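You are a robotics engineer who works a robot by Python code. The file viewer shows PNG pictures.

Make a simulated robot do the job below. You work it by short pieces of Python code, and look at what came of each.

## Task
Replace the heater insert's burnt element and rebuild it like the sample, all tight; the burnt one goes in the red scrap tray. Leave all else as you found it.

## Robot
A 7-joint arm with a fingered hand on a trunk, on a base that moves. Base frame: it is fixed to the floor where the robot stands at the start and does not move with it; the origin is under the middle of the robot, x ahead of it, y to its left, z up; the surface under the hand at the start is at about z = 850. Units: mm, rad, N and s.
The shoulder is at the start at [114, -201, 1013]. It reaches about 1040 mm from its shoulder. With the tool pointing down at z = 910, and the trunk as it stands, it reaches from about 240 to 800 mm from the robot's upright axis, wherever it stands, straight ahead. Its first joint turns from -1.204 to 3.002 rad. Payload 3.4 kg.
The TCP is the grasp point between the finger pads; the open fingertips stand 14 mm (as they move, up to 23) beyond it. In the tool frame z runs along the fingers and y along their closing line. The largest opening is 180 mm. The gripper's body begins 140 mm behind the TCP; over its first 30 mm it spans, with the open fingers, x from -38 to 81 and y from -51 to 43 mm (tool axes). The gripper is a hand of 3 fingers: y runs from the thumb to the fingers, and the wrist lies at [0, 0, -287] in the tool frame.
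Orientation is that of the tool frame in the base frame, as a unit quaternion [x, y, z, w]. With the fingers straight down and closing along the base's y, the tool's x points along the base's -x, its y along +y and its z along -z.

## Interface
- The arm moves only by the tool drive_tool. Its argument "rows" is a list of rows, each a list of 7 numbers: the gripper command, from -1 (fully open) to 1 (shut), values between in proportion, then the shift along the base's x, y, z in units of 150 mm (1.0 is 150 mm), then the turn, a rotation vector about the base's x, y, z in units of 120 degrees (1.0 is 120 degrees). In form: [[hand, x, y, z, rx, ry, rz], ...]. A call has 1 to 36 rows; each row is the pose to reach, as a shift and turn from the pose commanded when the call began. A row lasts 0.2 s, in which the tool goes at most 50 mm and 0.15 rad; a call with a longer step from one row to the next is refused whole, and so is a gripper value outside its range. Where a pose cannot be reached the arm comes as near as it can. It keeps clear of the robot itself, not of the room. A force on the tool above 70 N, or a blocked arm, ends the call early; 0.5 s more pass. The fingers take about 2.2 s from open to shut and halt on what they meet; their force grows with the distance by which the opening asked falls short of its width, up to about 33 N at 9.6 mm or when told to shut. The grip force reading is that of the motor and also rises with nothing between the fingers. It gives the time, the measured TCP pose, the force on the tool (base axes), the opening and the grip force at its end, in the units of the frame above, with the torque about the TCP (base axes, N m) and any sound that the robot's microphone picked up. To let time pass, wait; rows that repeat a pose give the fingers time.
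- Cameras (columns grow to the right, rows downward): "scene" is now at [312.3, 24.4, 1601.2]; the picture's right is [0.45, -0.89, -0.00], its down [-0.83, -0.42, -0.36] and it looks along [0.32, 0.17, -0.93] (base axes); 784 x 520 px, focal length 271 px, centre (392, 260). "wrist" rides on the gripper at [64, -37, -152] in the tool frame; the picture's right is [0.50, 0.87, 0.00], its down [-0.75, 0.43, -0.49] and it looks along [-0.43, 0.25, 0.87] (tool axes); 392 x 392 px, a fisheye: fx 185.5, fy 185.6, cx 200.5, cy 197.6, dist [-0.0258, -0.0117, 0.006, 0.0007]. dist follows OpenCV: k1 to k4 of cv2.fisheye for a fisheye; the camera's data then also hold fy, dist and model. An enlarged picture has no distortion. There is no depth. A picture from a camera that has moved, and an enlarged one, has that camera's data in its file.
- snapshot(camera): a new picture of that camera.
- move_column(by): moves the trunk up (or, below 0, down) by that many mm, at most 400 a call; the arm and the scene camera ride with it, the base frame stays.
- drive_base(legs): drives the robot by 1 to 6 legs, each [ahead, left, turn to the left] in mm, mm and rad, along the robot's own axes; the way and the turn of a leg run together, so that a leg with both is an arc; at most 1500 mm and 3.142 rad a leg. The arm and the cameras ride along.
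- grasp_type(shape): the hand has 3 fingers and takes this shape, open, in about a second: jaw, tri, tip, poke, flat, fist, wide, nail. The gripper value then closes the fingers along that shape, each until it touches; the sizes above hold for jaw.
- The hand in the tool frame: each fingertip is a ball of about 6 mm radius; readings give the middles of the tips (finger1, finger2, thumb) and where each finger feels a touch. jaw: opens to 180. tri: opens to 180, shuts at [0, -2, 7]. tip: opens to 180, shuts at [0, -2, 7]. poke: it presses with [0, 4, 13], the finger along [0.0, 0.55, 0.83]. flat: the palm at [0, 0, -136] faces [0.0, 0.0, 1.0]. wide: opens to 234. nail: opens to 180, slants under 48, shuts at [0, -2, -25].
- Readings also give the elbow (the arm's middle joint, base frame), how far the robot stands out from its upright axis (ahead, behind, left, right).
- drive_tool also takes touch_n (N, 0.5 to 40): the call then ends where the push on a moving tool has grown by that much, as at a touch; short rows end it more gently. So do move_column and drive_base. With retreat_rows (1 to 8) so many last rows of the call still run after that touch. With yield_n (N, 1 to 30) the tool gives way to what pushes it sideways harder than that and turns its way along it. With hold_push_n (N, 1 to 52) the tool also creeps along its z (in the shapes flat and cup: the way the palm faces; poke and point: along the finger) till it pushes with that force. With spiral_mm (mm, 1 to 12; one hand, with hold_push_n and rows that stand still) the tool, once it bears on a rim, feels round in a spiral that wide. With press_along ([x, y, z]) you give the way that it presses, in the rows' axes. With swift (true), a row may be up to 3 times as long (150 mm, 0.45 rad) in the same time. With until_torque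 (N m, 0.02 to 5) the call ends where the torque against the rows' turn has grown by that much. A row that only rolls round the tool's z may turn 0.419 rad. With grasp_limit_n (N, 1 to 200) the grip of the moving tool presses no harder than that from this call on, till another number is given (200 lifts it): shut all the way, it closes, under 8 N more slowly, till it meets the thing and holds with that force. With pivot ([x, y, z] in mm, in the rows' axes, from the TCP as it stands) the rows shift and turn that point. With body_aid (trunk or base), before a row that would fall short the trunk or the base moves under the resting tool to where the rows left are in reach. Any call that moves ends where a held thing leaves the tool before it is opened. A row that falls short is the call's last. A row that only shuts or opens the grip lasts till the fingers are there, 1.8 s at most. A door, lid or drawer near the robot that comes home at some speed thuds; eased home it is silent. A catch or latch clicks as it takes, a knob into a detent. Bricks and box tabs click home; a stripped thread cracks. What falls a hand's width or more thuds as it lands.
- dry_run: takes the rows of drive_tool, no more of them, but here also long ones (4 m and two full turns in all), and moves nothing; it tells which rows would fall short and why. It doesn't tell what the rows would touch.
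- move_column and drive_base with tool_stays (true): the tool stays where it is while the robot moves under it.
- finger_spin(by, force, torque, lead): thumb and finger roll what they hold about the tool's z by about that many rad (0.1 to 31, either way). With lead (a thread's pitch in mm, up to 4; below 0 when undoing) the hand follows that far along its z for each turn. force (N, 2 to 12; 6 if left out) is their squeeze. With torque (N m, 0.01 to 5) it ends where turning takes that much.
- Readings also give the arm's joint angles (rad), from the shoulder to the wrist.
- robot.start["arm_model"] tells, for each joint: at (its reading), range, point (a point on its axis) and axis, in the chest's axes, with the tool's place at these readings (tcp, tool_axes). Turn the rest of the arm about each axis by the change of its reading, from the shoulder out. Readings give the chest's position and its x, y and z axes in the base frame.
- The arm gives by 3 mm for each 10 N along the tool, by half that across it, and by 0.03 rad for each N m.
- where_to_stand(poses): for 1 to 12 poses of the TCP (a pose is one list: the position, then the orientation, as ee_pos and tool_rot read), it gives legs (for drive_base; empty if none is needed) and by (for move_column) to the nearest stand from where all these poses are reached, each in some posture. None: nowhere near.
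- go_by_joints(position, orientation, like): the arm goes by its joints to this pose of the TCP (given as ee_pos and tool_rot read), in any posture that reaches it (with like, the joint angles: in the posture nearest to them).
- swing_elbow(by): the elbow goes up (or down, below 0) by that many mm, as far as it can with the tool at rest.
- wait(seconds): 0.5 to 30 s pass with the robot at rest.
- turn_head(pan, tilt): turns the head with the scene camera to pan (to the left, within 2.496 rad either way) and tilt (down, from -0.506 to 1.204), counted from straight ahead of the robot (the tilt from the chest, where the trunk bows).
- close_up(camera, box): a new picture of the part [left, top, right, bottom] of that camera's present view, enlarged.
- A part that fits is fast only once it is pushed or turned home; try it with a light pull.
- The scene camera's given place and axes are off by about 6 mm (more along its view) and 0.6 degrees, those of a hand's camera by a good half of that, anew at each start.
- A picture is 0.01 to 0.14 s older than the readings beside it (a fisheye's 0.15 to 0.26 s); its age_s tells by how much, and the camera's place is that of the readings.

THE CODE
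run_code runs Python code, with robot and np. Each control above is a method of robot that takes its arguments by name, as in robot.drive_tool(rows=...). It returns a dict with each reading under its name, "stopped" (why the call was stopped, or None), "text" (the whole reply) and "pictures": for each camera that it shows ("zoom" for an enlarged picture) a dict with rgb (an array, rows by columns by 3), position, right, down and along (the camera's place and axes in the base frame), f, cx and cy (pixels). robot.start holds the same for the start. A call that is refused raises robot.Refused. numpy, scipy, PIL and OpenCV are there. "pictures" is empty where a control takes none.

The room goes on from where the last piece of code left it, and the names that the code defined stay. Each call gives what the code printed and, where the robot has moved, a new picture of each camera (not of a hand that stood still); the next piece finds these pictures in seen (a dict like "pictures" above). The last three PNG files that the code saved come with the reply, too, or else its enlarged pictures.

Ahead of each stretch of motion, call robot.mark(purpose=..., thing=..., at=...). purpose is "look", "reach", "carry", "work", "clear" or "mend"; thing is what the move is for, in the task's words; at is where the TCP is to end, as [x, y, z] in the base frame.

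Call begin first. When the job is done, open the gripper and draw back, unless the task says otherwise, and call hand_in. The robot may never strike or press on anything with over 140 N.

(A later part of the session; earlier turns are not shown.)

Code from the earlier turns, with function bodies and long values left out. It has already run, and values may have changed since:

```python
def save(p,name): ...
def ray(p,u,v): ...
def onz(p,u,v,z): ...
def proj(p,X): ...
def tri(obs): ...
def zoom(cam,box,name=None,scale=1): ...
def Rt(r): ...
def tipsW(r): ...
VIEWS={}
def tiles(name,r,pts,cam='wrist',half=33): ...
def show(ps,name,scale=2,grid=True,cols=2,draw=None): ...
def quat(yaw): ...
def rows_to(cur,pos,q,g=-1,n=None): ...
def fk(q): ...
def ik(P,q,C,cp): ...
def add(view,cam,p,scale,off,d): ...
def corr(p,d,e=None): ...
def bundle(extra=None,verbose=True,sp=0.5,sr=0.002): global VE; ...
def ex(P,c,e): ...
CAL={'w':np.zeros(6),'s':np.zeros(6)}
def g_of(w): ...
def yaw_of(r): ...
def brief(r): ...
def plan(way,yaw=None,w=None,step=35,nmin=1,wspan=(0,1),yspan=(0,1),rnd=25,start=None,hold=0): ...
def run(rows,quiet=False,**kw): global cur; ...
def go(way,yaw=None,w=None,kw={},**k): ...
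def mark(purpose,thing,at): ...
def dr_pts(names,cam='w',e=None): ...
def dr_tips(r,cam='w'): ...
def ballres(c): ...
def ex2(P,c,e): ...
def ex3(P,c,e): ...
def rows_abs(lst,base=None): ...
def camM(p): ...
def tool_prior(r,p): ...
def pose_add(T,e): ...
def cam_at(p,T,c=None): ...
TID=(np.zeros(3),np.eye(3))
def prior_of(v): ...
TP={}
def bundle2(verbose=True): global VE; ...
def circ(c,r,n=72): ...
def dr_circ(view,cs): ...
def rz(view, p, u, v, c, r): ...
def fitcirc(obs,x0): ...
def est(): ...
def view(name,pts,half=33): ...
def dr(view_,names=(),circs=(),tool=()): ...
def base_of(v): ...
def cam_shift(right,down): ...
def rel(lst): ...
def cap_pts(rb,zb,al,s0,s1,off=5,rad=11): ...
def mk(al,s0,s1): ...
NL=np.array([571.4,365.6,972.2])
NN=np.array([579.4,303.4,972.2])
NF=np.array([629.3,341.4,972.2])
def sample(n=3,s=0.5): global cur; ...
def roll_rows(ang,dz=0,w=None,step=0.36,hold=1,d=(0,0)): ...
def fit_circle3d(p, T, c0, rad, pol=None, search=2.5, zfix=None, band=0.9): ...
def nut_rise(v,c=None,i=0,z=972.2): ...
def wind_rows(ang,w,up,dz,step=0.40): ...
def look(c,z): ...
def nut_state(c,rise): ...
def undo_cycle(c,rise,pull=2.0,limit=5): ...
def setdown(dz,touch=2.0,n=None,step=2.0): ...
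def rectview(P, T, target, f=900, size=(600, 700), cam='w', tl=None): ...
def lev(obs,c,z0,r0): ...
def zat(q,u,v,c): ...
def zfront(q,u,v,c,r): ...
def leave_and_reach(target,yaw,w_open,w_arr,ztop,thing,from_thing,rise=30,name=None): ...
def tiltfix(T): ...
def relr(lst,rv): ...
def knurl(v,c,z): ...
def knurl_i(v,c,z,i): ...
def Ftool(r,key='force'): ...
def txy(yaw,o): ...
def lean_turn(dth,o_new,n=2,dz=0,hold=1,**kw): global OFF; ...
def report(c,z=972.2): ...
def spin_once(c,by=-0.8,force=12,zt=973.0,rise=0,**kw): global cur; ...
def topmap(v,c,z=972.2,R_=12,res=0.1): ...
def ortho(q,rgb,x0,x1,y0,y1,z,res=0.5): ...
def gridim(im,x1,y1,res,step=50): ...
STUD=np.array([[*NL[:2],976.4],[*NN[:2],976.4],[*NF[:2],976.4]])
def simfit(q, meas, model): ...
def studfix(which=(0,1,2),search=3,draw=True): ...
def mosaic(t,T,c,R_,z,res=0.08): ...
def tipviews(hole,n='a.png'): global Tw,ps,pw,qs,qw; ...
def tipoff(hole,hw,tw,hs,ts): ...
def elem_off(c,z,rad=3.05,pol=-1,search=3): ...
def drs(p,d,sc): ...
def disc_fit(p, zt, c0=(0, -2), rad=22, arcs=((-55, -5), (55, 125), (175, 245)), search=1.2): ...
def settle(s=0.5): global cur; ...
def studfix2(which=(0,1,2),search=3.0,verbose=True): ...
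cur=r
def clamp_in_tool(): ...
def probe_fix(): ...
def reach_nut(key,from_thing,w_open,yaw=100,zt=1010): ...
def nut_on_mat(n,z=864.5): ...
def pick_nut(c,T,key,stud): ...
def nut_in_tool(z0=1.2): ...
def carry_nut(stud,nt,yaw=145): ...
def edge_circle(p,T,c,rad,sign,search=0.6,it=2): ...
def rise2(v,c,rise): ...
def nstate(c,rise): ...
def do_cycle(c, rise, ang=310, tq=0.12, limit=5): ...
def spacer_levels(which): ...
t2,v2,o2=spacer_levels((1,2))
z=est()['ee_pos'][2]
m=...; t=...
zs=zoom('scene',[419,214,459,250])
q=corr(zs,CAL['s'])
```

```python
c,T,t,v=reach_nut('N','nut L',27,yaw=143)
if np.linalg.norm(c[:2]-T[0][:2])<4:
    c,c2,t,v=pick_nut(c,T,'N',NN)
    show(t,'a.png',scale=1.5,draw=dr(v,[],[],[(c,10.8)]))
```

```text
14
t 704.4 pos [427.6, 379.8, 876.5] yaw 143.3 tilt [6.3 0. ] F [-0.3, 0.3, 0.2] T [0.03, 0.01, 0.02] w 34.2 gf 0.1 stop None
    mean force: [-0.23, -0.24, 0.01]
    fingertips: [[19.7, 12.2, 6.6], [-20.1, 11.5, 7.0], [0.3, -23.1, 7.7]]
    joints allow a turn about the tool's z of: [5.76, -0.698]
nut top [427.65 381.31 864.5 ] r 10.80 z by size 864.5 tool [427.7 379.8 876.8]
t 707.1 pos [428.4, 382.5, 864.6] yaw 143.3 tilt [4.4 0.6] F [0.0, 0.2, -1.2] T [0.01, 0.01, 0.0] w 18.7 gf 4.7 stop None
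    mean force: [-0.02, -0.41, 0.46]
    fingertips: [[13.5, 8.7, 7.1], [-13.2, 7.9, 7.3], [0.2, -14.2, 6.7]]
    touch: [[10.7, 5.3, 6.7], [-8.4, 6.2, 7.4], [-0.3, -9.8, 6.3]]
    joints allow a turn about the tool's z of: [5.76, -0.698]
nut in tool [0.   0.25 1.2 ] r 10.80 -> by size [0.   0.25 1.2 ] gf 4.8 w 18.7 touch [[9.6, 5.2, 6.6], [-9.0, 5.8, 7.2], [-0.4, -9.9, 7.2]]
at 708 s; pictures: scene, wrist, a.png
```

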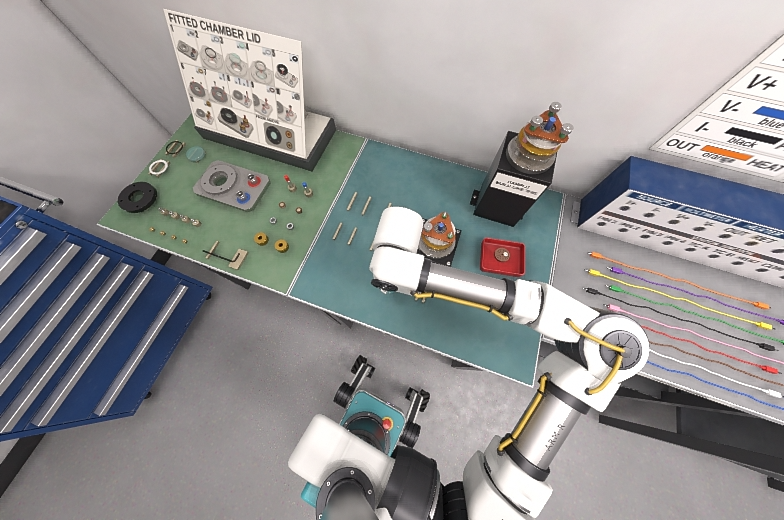

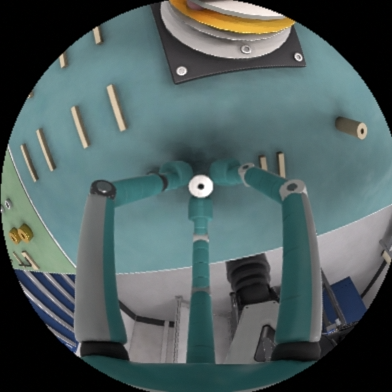

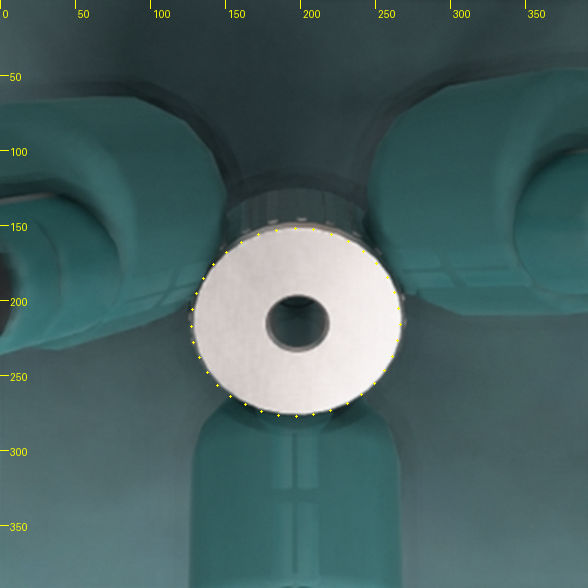

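```python
def nut_centre(t,z0=0.7):
    c,r_,s_=fit_circle3d(t[0],TID,[0,0,z0],10.8,search=3); c,r_,e_=edge_circle(t[0],TID,c,10.75,0,search=.7); print('  nut in tool',c.round(2),'r %.2f e %.2f'%(r_,e_)); return c
NT=nut_centre(t)
carry_nut(NN,NT)
S=studfix2(which=(0,2)); c,c2,t,v=nut_in_tool(0.7); c=nut_centre(t)
o=S['pos']+S['T'][1]@np.array([*c[:2],14.4])-STUD[1]; print('nut bottom rel stud',o)
TP[S['v']]=(S['pos'],S['T'][1])
show(S['t']+t,'a.png',scale=1.5,cols=3,draw=dr(S['v'],[],[(s_,1.45) for s_ in STUD],[(c,10.8)]))
```

```text
nut in tool [0.45 0.21 0.7 ] r 10.71 e 0.02
18
t 712.0 pos [580.9, 302.5, 994.1] yaw 144.7 tilt [ 3.8 -1.2] F [0.9, 0.1, -0.6] T [0.02, 0.02, 0.0] w 18.7 gf 4.8 stop None
    mean force: [-0.02, 0.22, -0.13]
    fingertips: [[13.5, 8.7, 7.1], [-13.2, 7.9, 7.3], [0.2, -14.2, 6.7]]
    touch: [[10.1, 5.0, 6.7], [-8.6, 6.7, 7.8], [-0.1, -10.1, 7.0]]
    joints allow a turn about the tool's z of: [6.283, -0.175]
  tool at [580.61 300.44 999.2 ] rel CEN [-12.74 -36.3 ] dyaw 0.04 score 32 prior [580.5 303.  994.4]
nut in tool [0.5  0.25 0.7 ] r 10.80 -> by size [0.5  0.25 0.7 ] gf 4.8 w 18.7 touch [[10.1, 5.0, 6.7], [-8.6, 6.7, 7.8], [-0.1, -10.1, 7.0]]
  nut in tool [0.48 0.12 0.7 ] r 10.72 e 0.03
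nut bottom rel stud [ 1.56 -3.35  8.4 ]
at 712 s; pictures: scene, wrist, a.png
```

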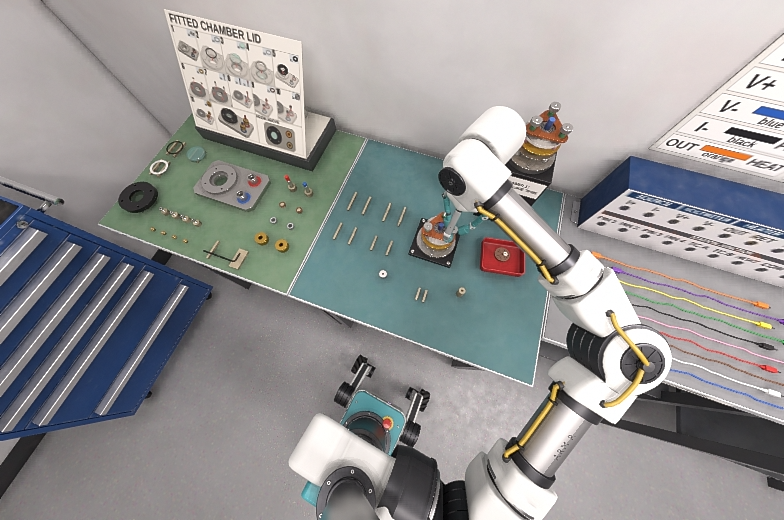

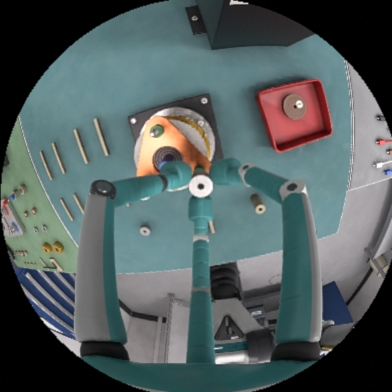

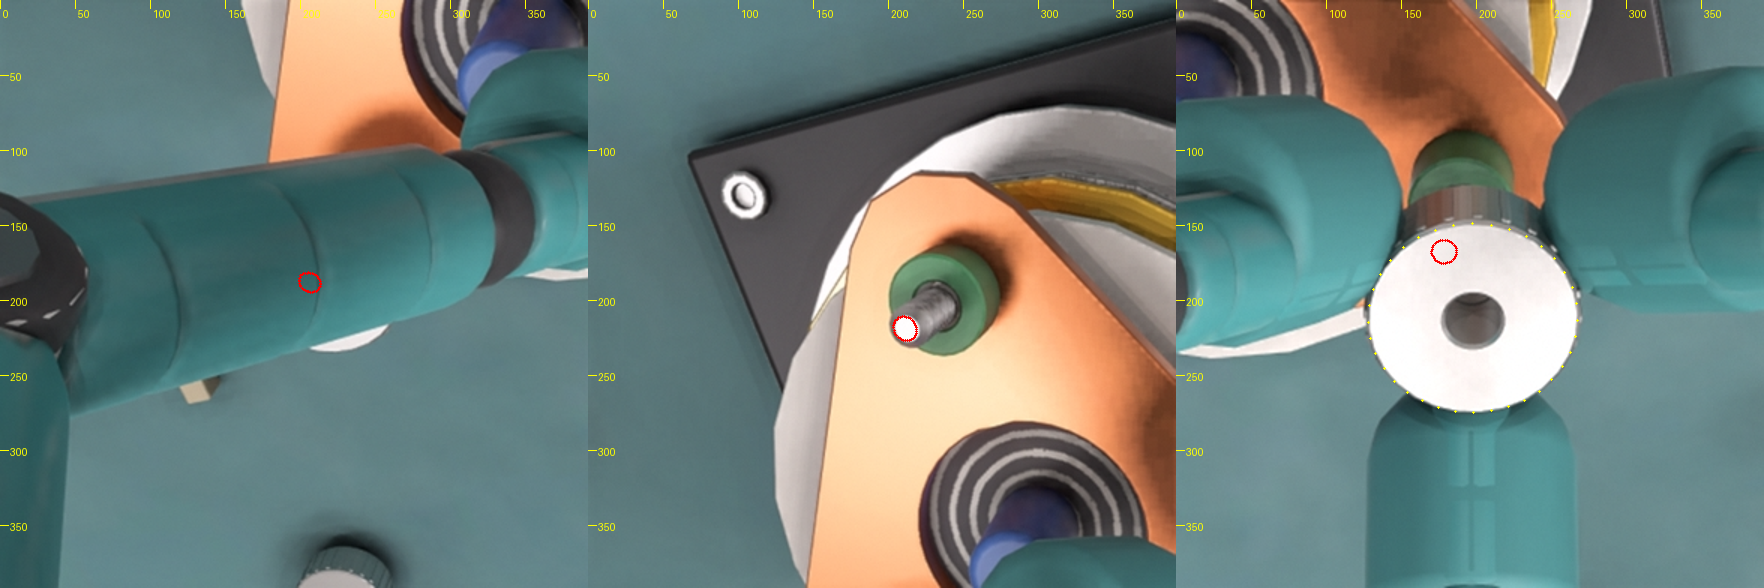

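```python
def one_stud(i):
    v,t=look(STUD[i],976.4); T=TP[v]; tip,r2,_=fit_circle3d(t[0],T,STUD[i],1.45,pol=1,search=2.5); tip,r2,e2=edge_circle(t[0],T,tip,1.5,-1,search=.5)
    pos=T[0]-(tip-STUD[i]); print('  stud',i,'r %.2f e %.2f'%(r2,e2),'tool at',pos.round(2),'prior',T[0].round(2)); return pos,T,t,v
pos,T,t1,v1=one_stud(2)
o=pos+T[1]@np.array([*c[:2],14.4])-STUD[1]; print('nut bottom rel stud',o)
TP[v]=(pos,T[1]); show(t,'a.png',scale=2,draw=dr(v,[],[(np.array([*NN[:2],959.3]),6.45),(np.array([*NN[:2],949.7]),6.45)]))
```

```text
stud 2 r 1.51 e 0.01 tool at [579.99 301.99 994.44] prior [580.49 303.04 994.44]
nut bottom rel stud [ 0.94 -1.8   3.64]
at 712 s; pictures: a.png
```

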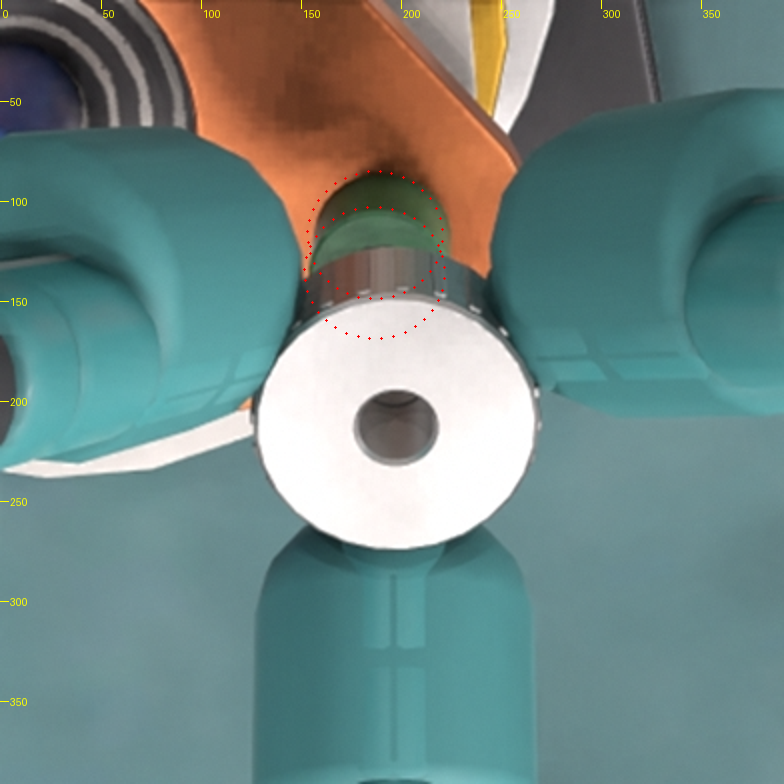

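```python
d=(-0.9,1.55)
run(rel([(None,(*d,0)),(None,(*d,-.7)),(None,(*d,-.7)),(None,(*d,-.7))]),quiet=True)
pos,T,t1,v1=one_stud(2); o=pos+T[1]@np.array([*c[:2],14.4])-STUD[1]; print('nut bottom rel stud',o)
if np.linalg.norm(o[:2])<1.5:
    d=-(o[:2]+[0,0.25])*0.8
    run(rel([(None,(*d,-z)) for z in (0.7,2,3.5,5,7,9.5,12,14,15.5,17,18.5,20,21.5)]),touch_n=2.5)
    settle(); print(cur['ee_pos'],cur['mean force'])
    m,t=nstate(NN,3.8); print(m); show(t,'a.png',scale=1.5)
```

```text
stud 2 r 1.52 e 0.01 tool at [578.8  303.51 993.8 ] prior [578.49 303.45 993.8 ]
nut bottom rel stud [-0.25 -0.27  3.  ]
t 716.0 pos [579.0, 303.1, 976.9] yaw 144.7 tilt [ 1.9 -0.6] F [1.2, 0.1, -1.7] T [-0.01, 0.0, -0.01] w 18.3 gf 4.0 stop stopped in row 12: the force on the tool changed by as much as was asked; the commanded pose now lies on the row's line, as far along as the tool got
    fingertips: [[14.2, 6.8, 7.3], [-13.3, 8.7, 7.6], [-0.8, -15.3, 6.1]]
    touch: [[9.8, 5.0, 7.5], [-8.6, 5.0, 7.3], [-0.2, -9.4, 6.4]]
    joints allow a turn about the tool's z of: [6.283, -0.175]
    stopped in row 12: the force on the tool changed by as much as was asked; the commanded pose now lies on the row's line, as far along as the tool got
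[578.9, 303.2, 976.9] [1.78, -1.39, -1.19]
{'rise': 3.89, 'side': 0.0, 'r': (10.7, 1.52), 'e': (0.02, 0.01), 'off': array([ 1.18, -0.17]), 'z': 976.9, 'v': 'w296'}
at 717 s; pictures: scene, wrist, a.png
```

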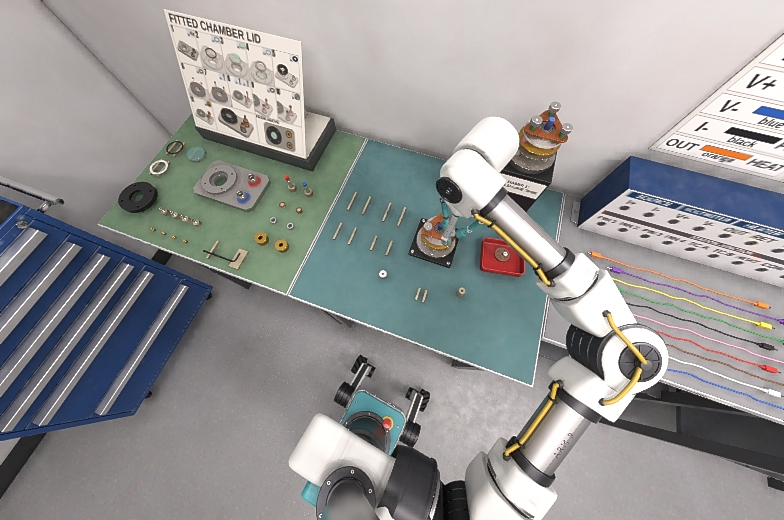

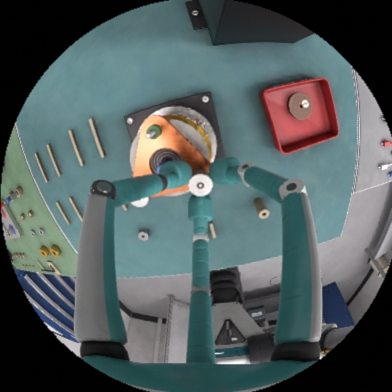

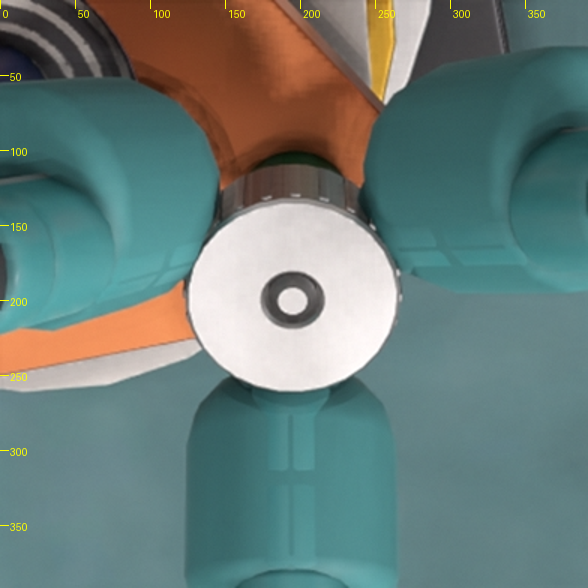

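```python
mark('work','nut N',[*NN[:2],973.5])
run(roll_rows(np.radians(-310),-2.0,w=14,d=(0.7,-0.3),hold=2),until_torque=0.15,quiet=True)
m,t=nstate(NN,3.2); print(m,cur['stopped'],cur['force'],cur['wrist_torque']); ts=t
for k in range(3):
    if m is None or cur['stopped'] is not None or m['rise']>3.5: break
    m,t=do_cycle(NN,m['rise'],tq=0.12); ts=ts+t
show(ts,'a.png',scale=1.2,cols=4)
```

```text
{'rise': 3.23, 'side': 0.02, 'r': (10.65, 1.51), 'e': (0.02, 0.01), 'off': array([0.58, 0.21]), 'z': 974.8, 'v': 'w297'} None [-0.8, -0.7, 2.0] [0.0, 0.04, 0.03]
  open: {'rise': 3.15, 'side': 0.02, 'r': (10.71, 1.52), 'e': (0.03, 0.01), 'off': array([-0.3,  0.8]), 'z': 977.1, 'v': 'w298'} yaw 145
  end: {'rise': 2.49, 'side': 0.02, 'r': (10.76, 1.52), 'e': (0.02, 0.01), 'off': array([ 0.32, -0.65]), 'z': 976.5, 'v': 'w299'} yaw -165 F [-1.6, -1.4, -0.1] Tz 0.04 gf 4.5 w 17.9 None []
  open: {'rise': 2.49, 'side': 0.01, 'r': (10.57, 1.49), 'e': (0.02, 0.01), 'off': array([ 1.94, -0.85]), 'z': 974.2, 'v': 'w300'} yaw 145
  end: {'rise': 1.82, 'side': 0.02, 'r': (10.68, 1.51), 'e': (0.02, 0.01), 'off': array([-0.94, -0.26]), 'z': 973.6, 'v': 'w301'} yaw -165 F [-2.5, -0.7, -0.4] Tz 0.02 gf 4.5 w 19.4 None []
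  open: {'rise': 1.77, 'side': 0.02, 'r': (10.76, 1.52), 'e': (0.03, 0.01), 'off': array([-1.38,  0.33]), 'z': 976.1, 'v': 'w302'} yaw 145
  end: {'rise': 1.2, 'side': 0.02, 'r': (10.75, 1.52), 'e': (0.02, 0.01), 'off': array([-0.02, -0.23]), 'z': 975.1, 'v': 'w303'} yaw -165 F [0.4, -1.2, 0.2] Tz 0.03 gf 5.2 w 15.5 None []
at 750 s; pictures: scene, wrist, a.png
```

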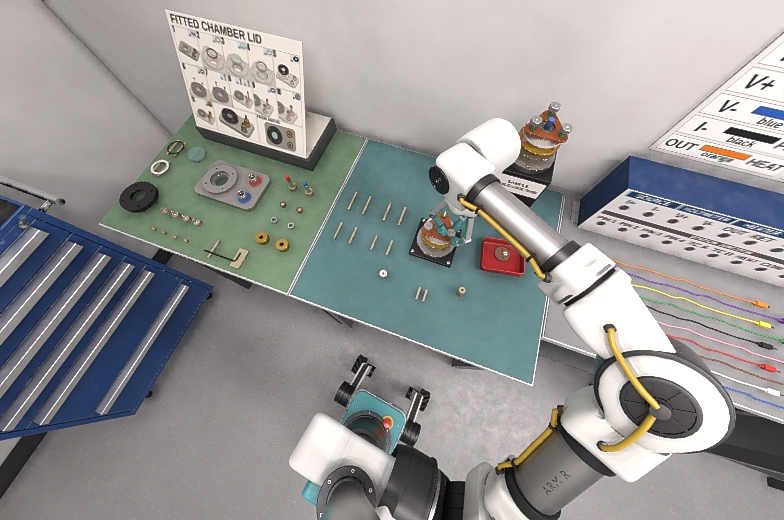

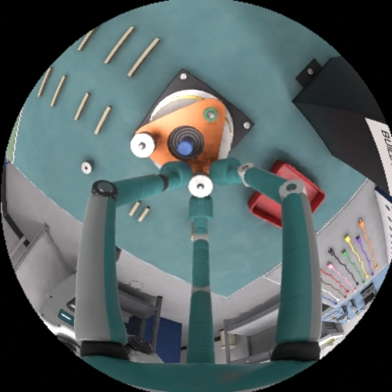

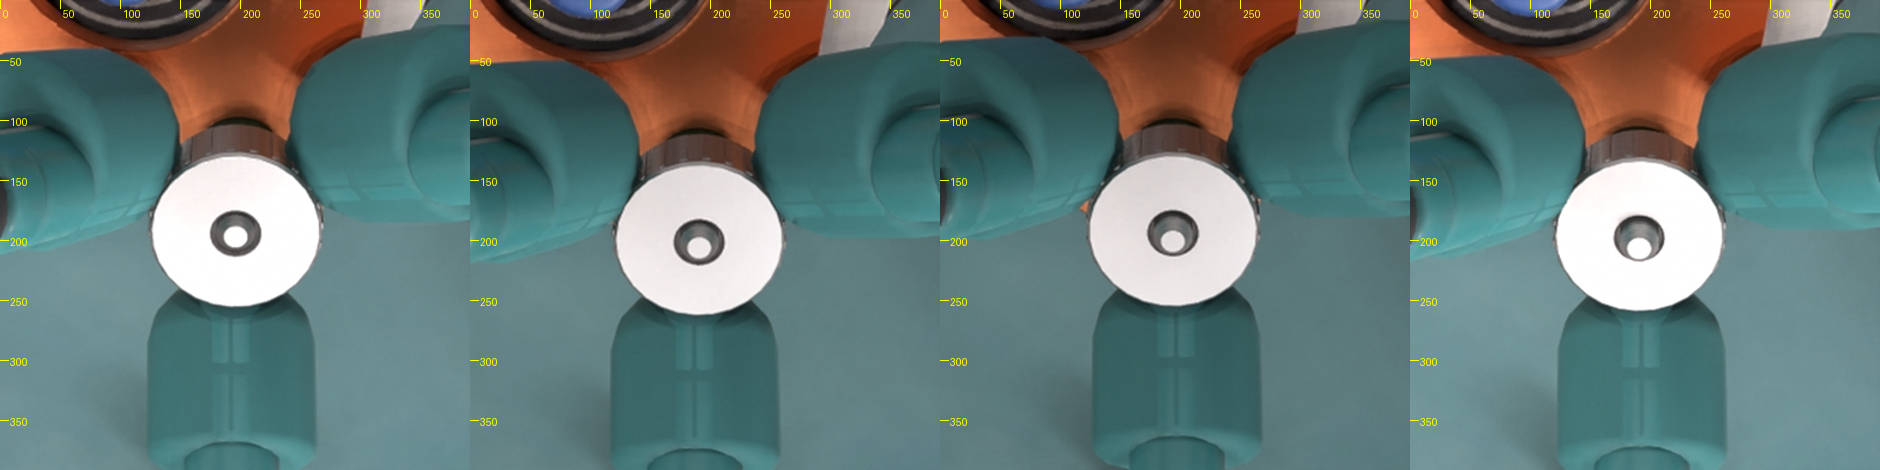

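```python
print(cur['t'],cur['ee_pos'],np.degrees(yaw_of(cur)),cur['width'])
m,t=do_cycle(NN,1.15,ang=165,tq=0.09,limit=6)
print(cur['fingertips'])
show(t,'a.png',scale=1.5)
```

```text
750.4 [579.7, 304.3, 974.3] -165.06787488394042 15.5
  open: {'rise': 1.15, 'side': 0.04, 'r': (10.6, 1.48), 'e': (0.03, 0.01), 'off': array([1.69, 0.03]), 'z': 973.2, 'v': 'w304'} yaw 145
  end: {'rise': 0.59, 'side': 0.07, 'r': (10.72, 1.48), 'e': (0.07, 0.01), 'off': array([-0.94, -0.26]), 'z': 972.8, 'v': 'w305'} yaw -20 F [-1.2, -2.0, -0.1] Tz 0.02 gf 6.1 w 16.9 None []
[[13.0, 7.3, 7.3], [-12.5, 7.6, 7.2], [0.5, -14.3, 7.7]]
at 758 s; pictures: scene, wrist, a.png
```

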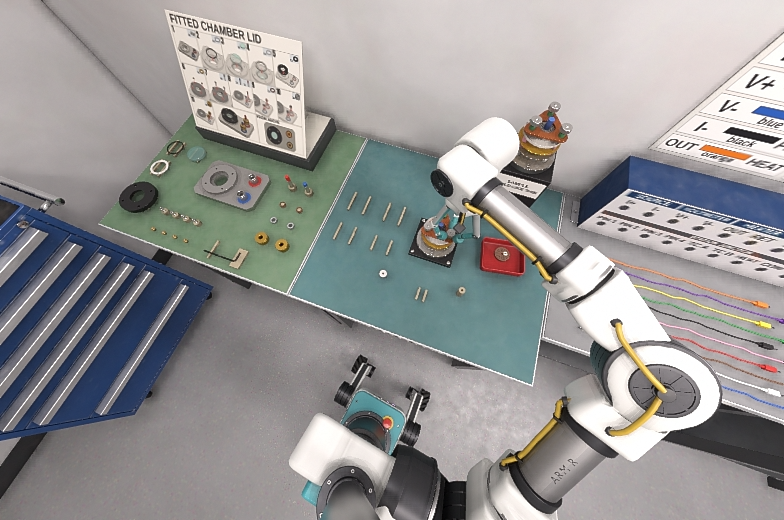

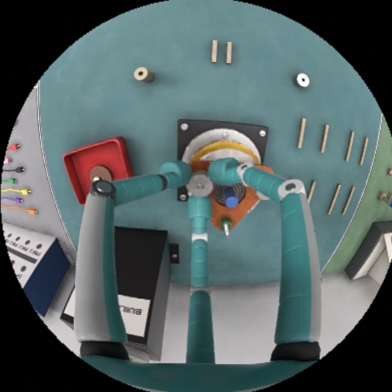

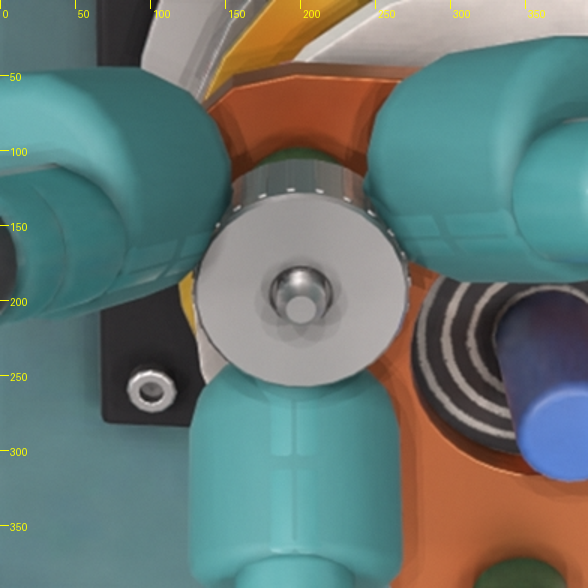

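```python
c,T,t,v=reach_nut('F','nut N',27,yaw=80)
if np.linalg.norm(c[:2]-T[0][:2])<4:
    c,c2,t,v=pick_nut(c,T,'F',NF)
    NT=nut_centre(t)
    if cur['gripper_force']>2 and np.linalg.norm(NT[:2])<2.5:
        carry_nut(NF,NT)
        S=studfix2(which=(0,1)); c,c2,t,v=nut_in_tool(0.7); c=nut_centre(t)
        o=S['pos']+S['T'][1]@np.array([*c[:2],14.4])-STUD[2]; print('nut bottom rel stud',o)
        TP[S['v']]=(S['pos'],S['T'][1])
        show(S['t']+t,'a.png',scale=1.5,cols=3,draw=dr(S['v'],[],[(s_,1.45) for s_ in STUD]+[(np.array([*NF[:2],959.3]),6.45),(np.array([*NF[:2],949.7]),6.45)],[(c,10.8)]))
```

```text
26
t 764.7 pos [433.1, 430.6, 878.0] yaw 80.2 tilt [-2.8  0.2] F [-0.2, -0.7, -0.1] T [0.02, -0.01, 0.01] w 32.3 gf 0.0 stop None
    mean force: [-0.27, 0.27, 0.08]
    fingertips: [[20.3, 10.9, 6.9], [-19.2, 12.0, 7.6], [0.1, -23.0, 7.6]]
    joints allow a turn about the tool's z of: [4.712, -1.745]
nut top [430.68 429.   864.5 ] r 10.82 z by size 864.8 tool [433.3 430.9 878.1]
t 767.3 pos [431.1, 428.3, 864.4] yaw 80.2 tilt [-2.6  3.1] F [-0.7, 1.0, -0.9] T [-0.01, -0.01, -0.01] w 19.8 gf 5.3 stop None
    mean force: [-0.16, -0.12, -0.23]
    fingertips: [[13.2, 6.5, 6.8], [-14.0, 6.6, 7.3], [0.3, -13.5, 5.9]]
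    touch: [[9.7, 4.7, 7.3], [-10.1, 5.4, 7.2], [1.2, -9.1, 6.1]]
    joints allow a turn about the tool's z of: [4.712, -1.745]
nut in tool [0.02 1.44 1.2 ] r 10.83 -> by size [0.22 1.32 0.71] gf 4.9 w 19.0 touch [[10.2, 4.8, 7.2], [-8.8, 5.3, 7.4], [-0.1, -10.4, 6.7]]
  nut in tool [0.03 1.33 0.7 ] r 10.74 e 0.08
20
t 772.9 pos [631.4, 343.5, 995.0] yaw 145.2 tilt [ 3.2 -3.1] F [-0.2, 0.3, -0.5] T [0.0, 0.01, 0.01] w 19.6 gf 5.4 stop None
    mean force: [0.07, 0.69, -0.29]
    fingertips: [[12.9, 5.5, 7.2], [-13.9, 5.9, 7.2], [0.3, -13.5, 5.9]]
    touch: [[9.5, 5.5, 6.5], [-10.2, 4.8, 7.0], [0.1, -10.0, 6.1]]
    joints allow a turn about the tool's z of: [6.283, 0.0]
  tool at [630.13 343.52 994.78] rel CEN [36.78  6.78] dyaw 0.13 score 50 prior [630.8 343.3 995. ]
nut in tool [-1.    1.15  0.7 ] r 10.80 -> by size [-1.    1.15  0.7 ] gf 5.4 w 19.6 touch [[9.5, 5.5, 6.5], [-10.2, 4.8, 7.0], [0.1, -10.0, 6.1]]
  nut in tool [-0.93  1.11  0.7 ] r 10.67 e 0.04
nut bottom rel stud [-0.52  1.71  3.98]
at 773 s; pictures: scene, wrist, a.png
```

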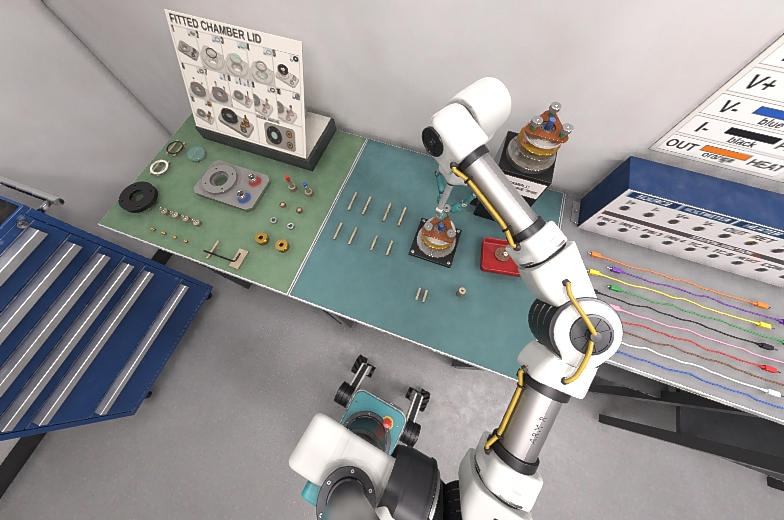

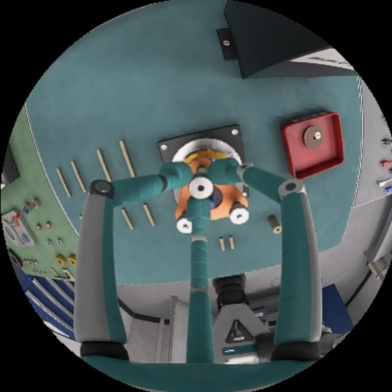

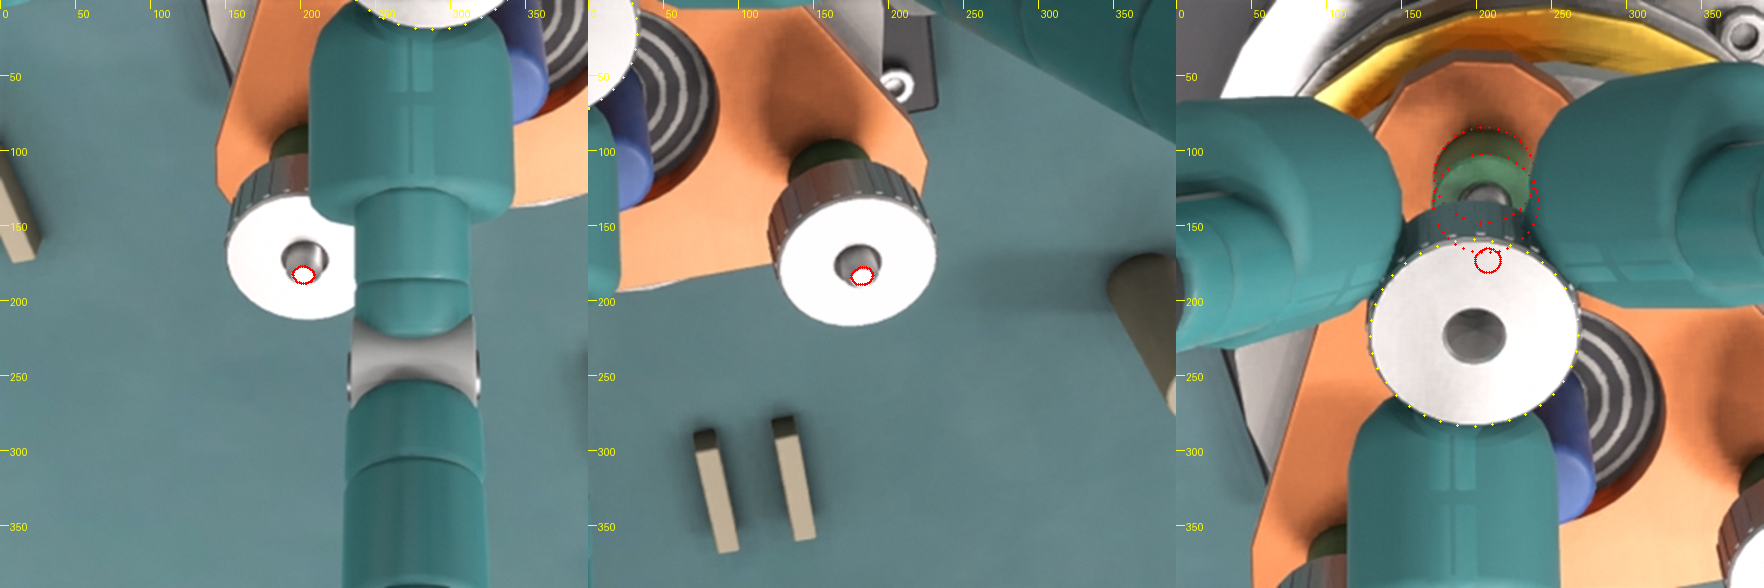

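```python
d=(0.3,-1.7)
run(rel([(None,(*d,0)),(None,(*d,-.7)),(None,(*d,-.7)),(None,(*d,-.7))]),quiet=True)
S=studfix2(which=(0,1)); c,c2,t,v=nut_in_tool(0.2); c=nut_centre(t,0.2)
o=S['pos']+S['T'][1]@np.array([*c[:2],14.0])-STUD[2]; print('nut bottom rel stud',o)
if np.linalg.norm(o[:2])<1.5:
    d=-o[:2]*0.8
    run(rel([(None,(*d,-z)) for z in (0.7,2,3.5,5,7,9.5,12,14,15.5,17,18.5,20,21.5,23)]),touch_n=2.5)
    settle(); print(cur['ee_pos'],cur['mean force'])
    m,t=nstate(NF,3.8); print(m)
show(t,'a.png',scale=1.5)
```

```text
tool at [630.68 341.62 993.64] rel CEN [37.33  4.88] dyaw 0.16 score 48 prior [631.2 341.8 993.6]
nut in tool [-0.75  1.    0.2 ] r 10.80 -> by size [-0.75  1.    0.2 ] gf 4.9 w 19.6 touch [[8.8, 5.2, 6.8], [-10.2, 6.0, 6.4], [0.5, -10.2, 5.8]]
  nut in tool [-0.72  0.99  0.2 ] r 10.63 e 0.04
nut bottom rel stud [ 0.28 -0.19  3.24]
t 777.1 pos [630.1, 342.0, 975.4] yaw 145.2 tilt [ 3.8 -1.2] F [0.4, 1.0, 0.9] T [0.03, 0.03, -0.02] w 18.5 gf 5.0 stop stopped in row 14: the force on the tool changed by as much as was asked; the commanded pose now lies on the row's line, as far along as the tool got
    fingertips: [[12.9, 5.5, 7.2], [-13.9, 5.9, 7.2], [0.2, -14.0, 6.9]]
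    touch: [[10.0, 5.2, 7.2], [-9.4, 5.0, 7.9], [0.0, -9.7, 6.6]]
    joints allow a turn about the tool's z of: [6.283, 0.0]
    stopped in row 14: the force on the tool changed by as much as was asked; the commanded pose now lies on the row's line, as far along as the tool got
[630.1, 342.0, 975.5] [-0.39, 1.43, 0.99]
{'rise': 3.55, 'side': 0.01, 'r': (10.65, 1.51), 'e': (0.03, 0.01), 'off': array([-0.77,  0.08]), 'z': 975.9, 'v': 'w312'}
at 778 s; pictures: scene, wrist, a.png
```

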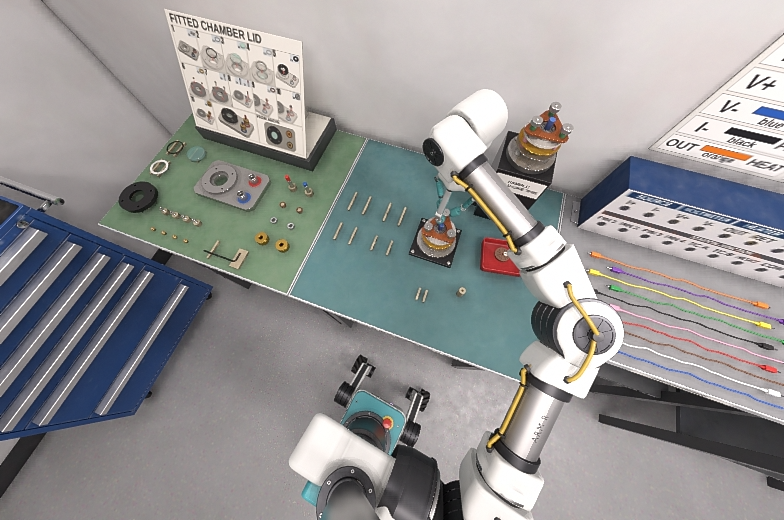

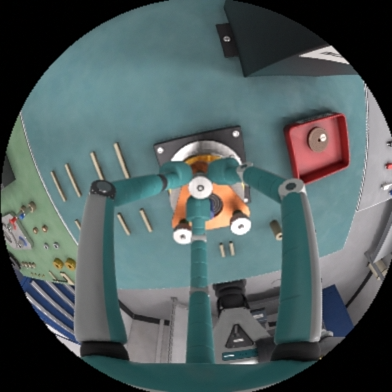

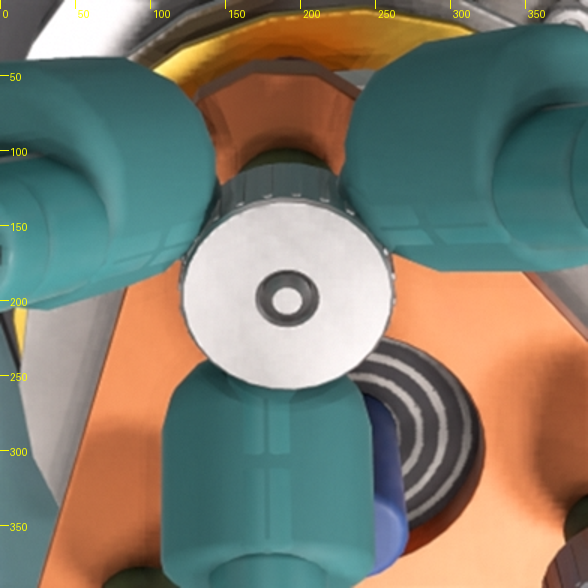

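```python
mark('work','nut F',[*NF[:2],973.5])
run(roll_rows(np.radians(-310),-1.3,w=14,d=(-0.5,0.3),hold=2),until_torque=0.15,quiet=True)
m,t=nstate(NF,2.9); print(m,cur['stopped'],cur['force'],cur['wrist_torque']); ts=t
for k in range(3):
    if m is None or cur['stopped'] is not None or m['rise']>3.3: break
    m,t=do_cycle(NF,m['rise'],tq=0.12 if k<2 else 0.09,limit=5 if k<2 else 7); ts=ts+t
show(ts,'a.png',scale=1.2,cols=4)
```

```text
{'rise': 2.88, 'side': 0.01, 'r': (10.65, 1.51), 'e': (0.03, 0.01), 'off': array([-1.31, -0.01]), 'z': 974.6, 'v': 'w313'} None [-0.8, 0.2, 0.0] [0.03, 0.02, 0.0]
  open: {'rise': 2.86, 'side': 0.02, 'r': (10.63, 1.5), 'e': (0.03, 0.01), 'off': array([0.09, 0.51]), 'z': 975.7, 'v': 'w314'} yaw 145
  end: {'rise': 2.18, 'side': 0.01, 'r': (10.67, 1.51), 'e': (0.03, 0.01), 'off': array([-1.04,  0.5 ]), 'z': 975.0, 'v': 'w315'} yaw -165 F [-2.0, -2.4, -0.3] Tz -0.02 gf 5.7 w 20.6 None []
  open: {'rise': 2.21, 'side': 0.03, 'r': (10.6, 1.49), 'e': (0.03, 0.01), 'off': array([ 0.31, -0.05]), 'z': 974.9, 'v': 'w316'} yaw 145
  end: {'rise': 1.54, 'side': 0.01, 'r': (10.69, 1.51), 'e': (0.01, 0.01), 'off': array([-0.31, -0.27]), 'z': 974.6, 'v': 'w317'} yaw -165 F [-5.0, -3.3, 0.0] Tz 0.04 gf 5.3 w 19.0 None []
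  open: {'rise': 1.59, 'side': 0.03, 'r': (10.65, 1.5), 'e': (0.03, 0.01), 'off': array([-0.62,  0.09]), 'z': 974.8, 'v': 'w318'} yaw 145
  end: {'rise': 0.9, 'side': 0.01, 'r': (10.74, 1.5), 'e': (0.02, 0.01), 'off': array([-1.65, -0.45]), 'z': 974.4, 'v': 'w319'} yaw -165 F [-0.4, 0.9, 0.5] Tz 0.0 gf 4.7 w 20.0 None []
at 812 s; pictures: scene, wrist, a.png
```

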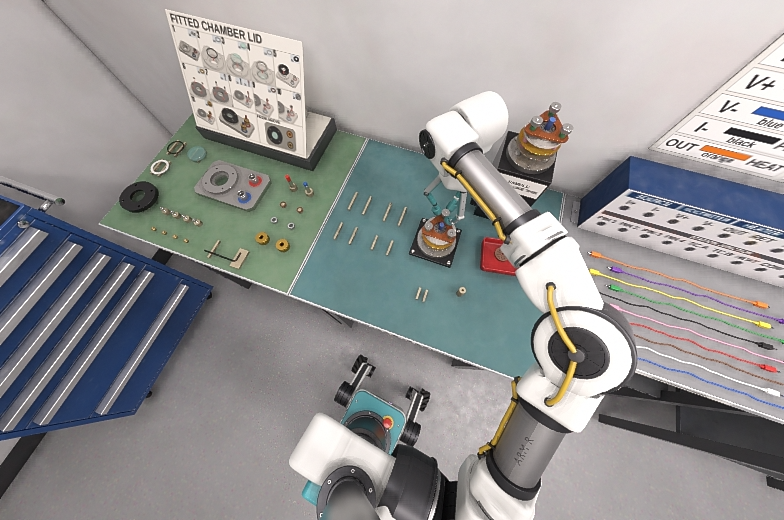

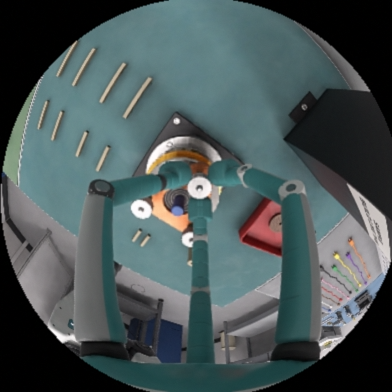

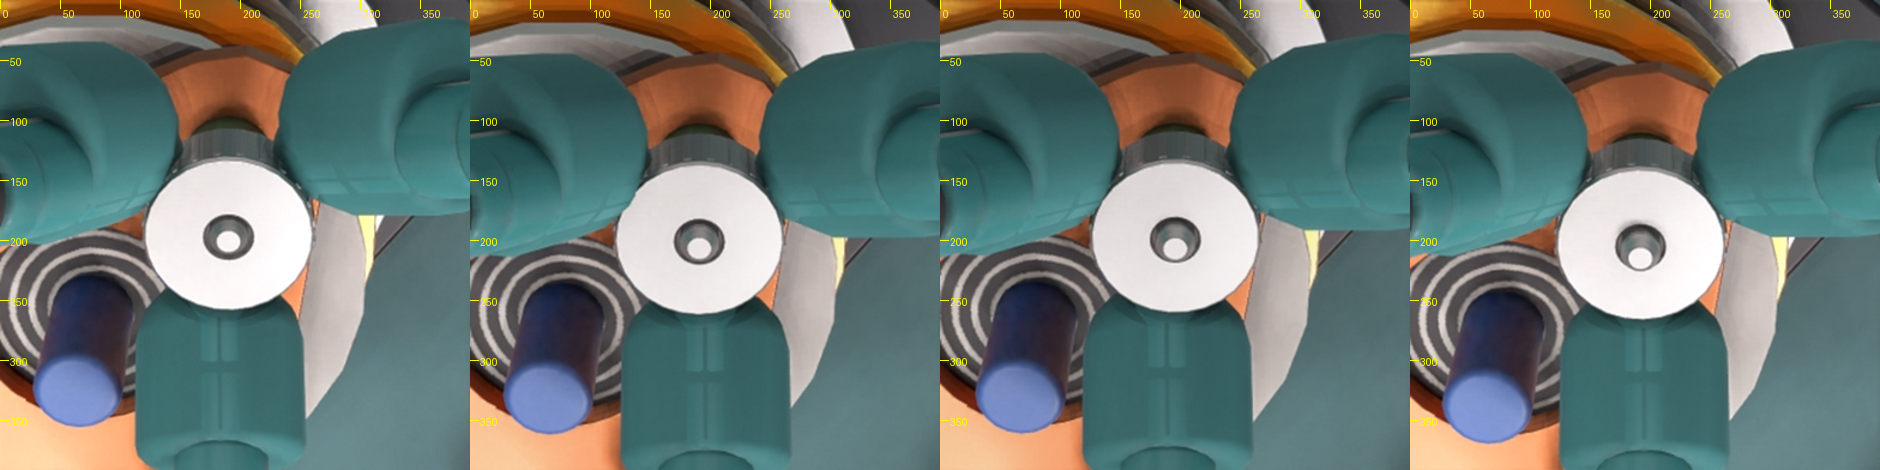

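```python
def do_cycle2(c,rise,ang=310,tq=0.10,limit=8,y_start=145,step=0.25,w=13):
    z=est()['ee_pos'][2]; y0=yaw_of(cur)
    run(wind_rows(np.radians(y_start)-y0,27,0.5,973.2+rise-z),quiet=True)
    m,t=nstate(c,rise); print('  open:',m,'yaw %.0f'%np.degrees(yaw_of(cur)))
    if np.linalg.norm(m['off'])>2.8: return None,t
    return turn_cw(c,rise,m,ang,tq,limit,step,w)
def turn_cw(c,rise,m,ang,tq,limit,step,w=13):
    d=np.r_[m['off']*0.6,0]
    rows=rel([(w,d)]); rr=roll_rows(np.radians(-ang),-0.8*ang/360,w=w,hold=2,step=step)
    for r_ in rr: r_[1]+=d[0]/150; r_[2]+=d[1]/150
    run(rows+rows+rr,grasp_limit_n=limit,until_torque=tq,quiet=True)
    m,t=nstate(c,0.5); print('  end:',m,'yaw %.0f'%np.degrees(yaw_of(cur)),'F',cur['force'],'Tz',cur['wrist_torque'][2],'gf',cur['gripper_force'],'w',cur['width'],cur['fingertips'],cur['stopped'],[l for l in cur['text'].split('\n') if 'heard' in l])
    return m,t
m,t=do_cycle2(NF,0.8,ang=300)
show(t,'a.png',scale=1.5)
```

```text
open: {'rise': 0.87, 'side': 0.02, 'r': (10.82, 1.51), 'e': (0.02, 0.01), 'off': array([-2.97, -0.35]), 'z': 974.0, 'v': 'w320'} yaw 145
at 817 s; pictures: scene, wrist, a.png
```

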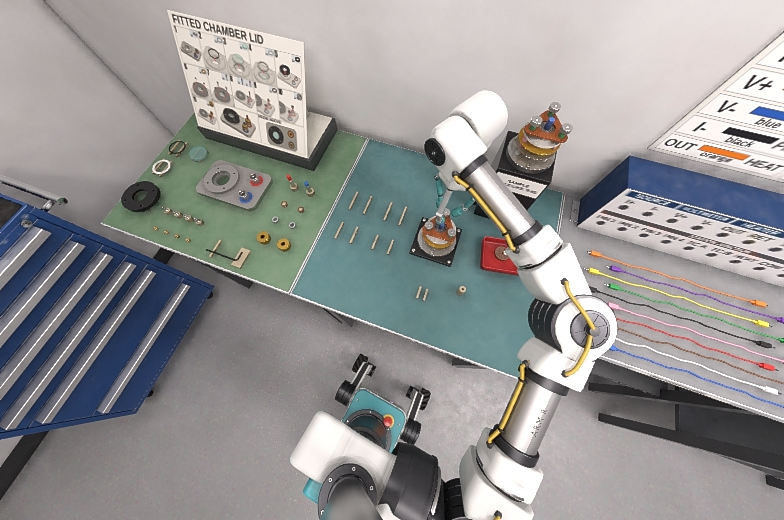

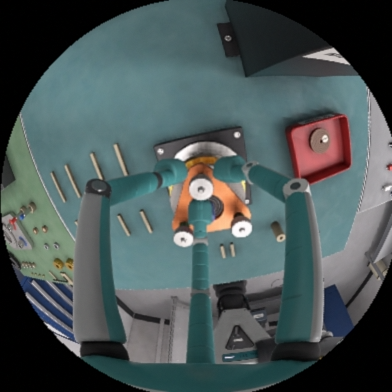

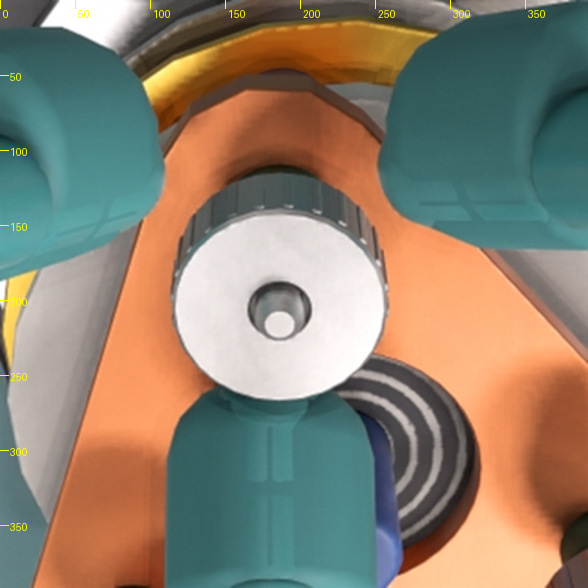

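```python
m['off']=m['off']*1.3
m,t=turn_cw(NF,0.8,m,300,0.10,8,0.25)
show(t,'a.png',scale=1.5)
```

```text
Traceback (most recent call last):
  File "code203", line 1, in <module>
    m['off']=m['off']*1.3
             ~^^^^^^^
TypeError: 'NoneType' object is not subscriptable
at 817 s; pictures: none, as the robot has not moved
```

```python
m,t=nstate(NF,0.8); m['off']=m['off']*1.3
m,t=turn_cw(NF,0.8,m,300,0.10,8,0.25)
show(t,'a.png',scale=1.5)
```

```text
end: {'rise': 0.31, 'side': 0.03, 'r': (10.68, 1.5), 'e': (0.03, 0.01), 'off': array([-0.02,  0.62]), 'z': 972.6, 'v': 'w322'} yaw -155 F [2.7, -0.4, 0.1] Tz 0.02 gf 7.9 w 19.9 [[13.6, 8.0, 7.1], [-12.5, 8.2, 6.4], [-0.2, -14.0, 6.1]] None []
at 822 s; pictures: scene, wrist, a.png
```

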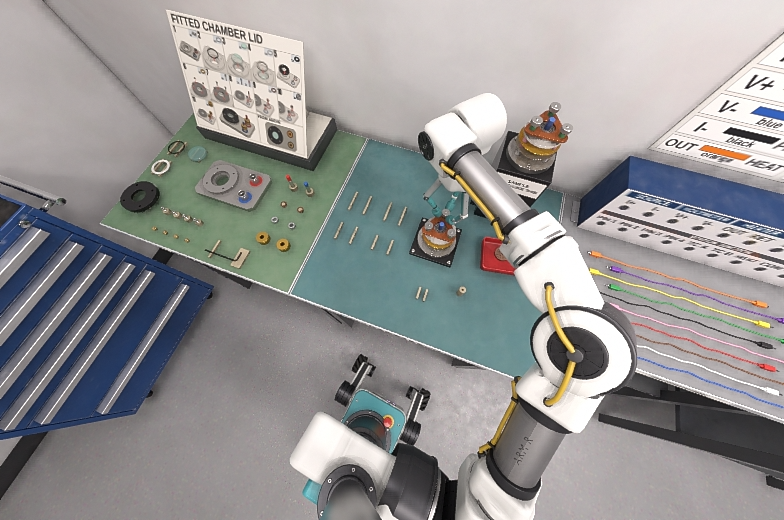

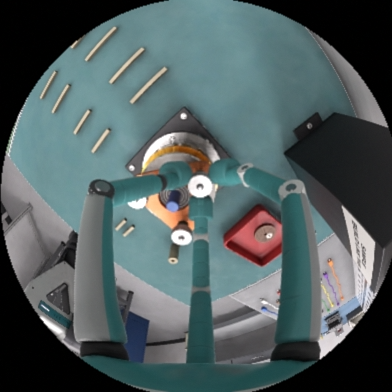

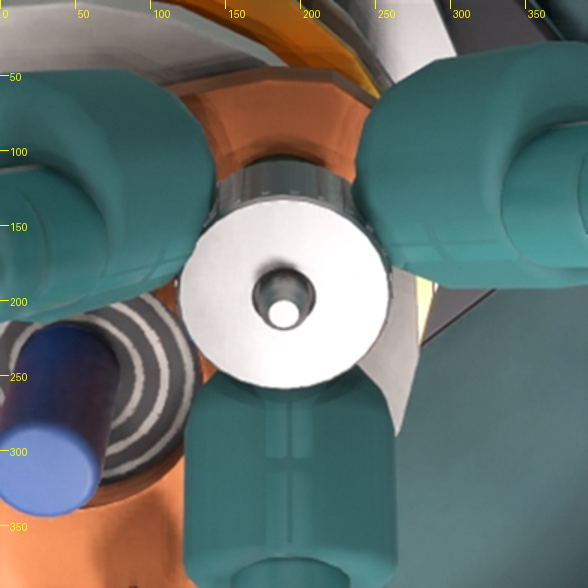

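```python
S=robot.snapshot(camera='scene')['pictures']['scene']
print(proj(S,np.array([[593,337,950],[812,213,950]])))
Wp=robot.snapshot(camera='wrist')['pictures']['wrist']
show([S],'a.png',scale=1.5,cols=1)
show([Wp],'b.png',scale=2,cols=1)
```

```text
[[438.16 230.  ]
 [507.05 187.51]]
at 822 s; pictures: a.png, b.png
```

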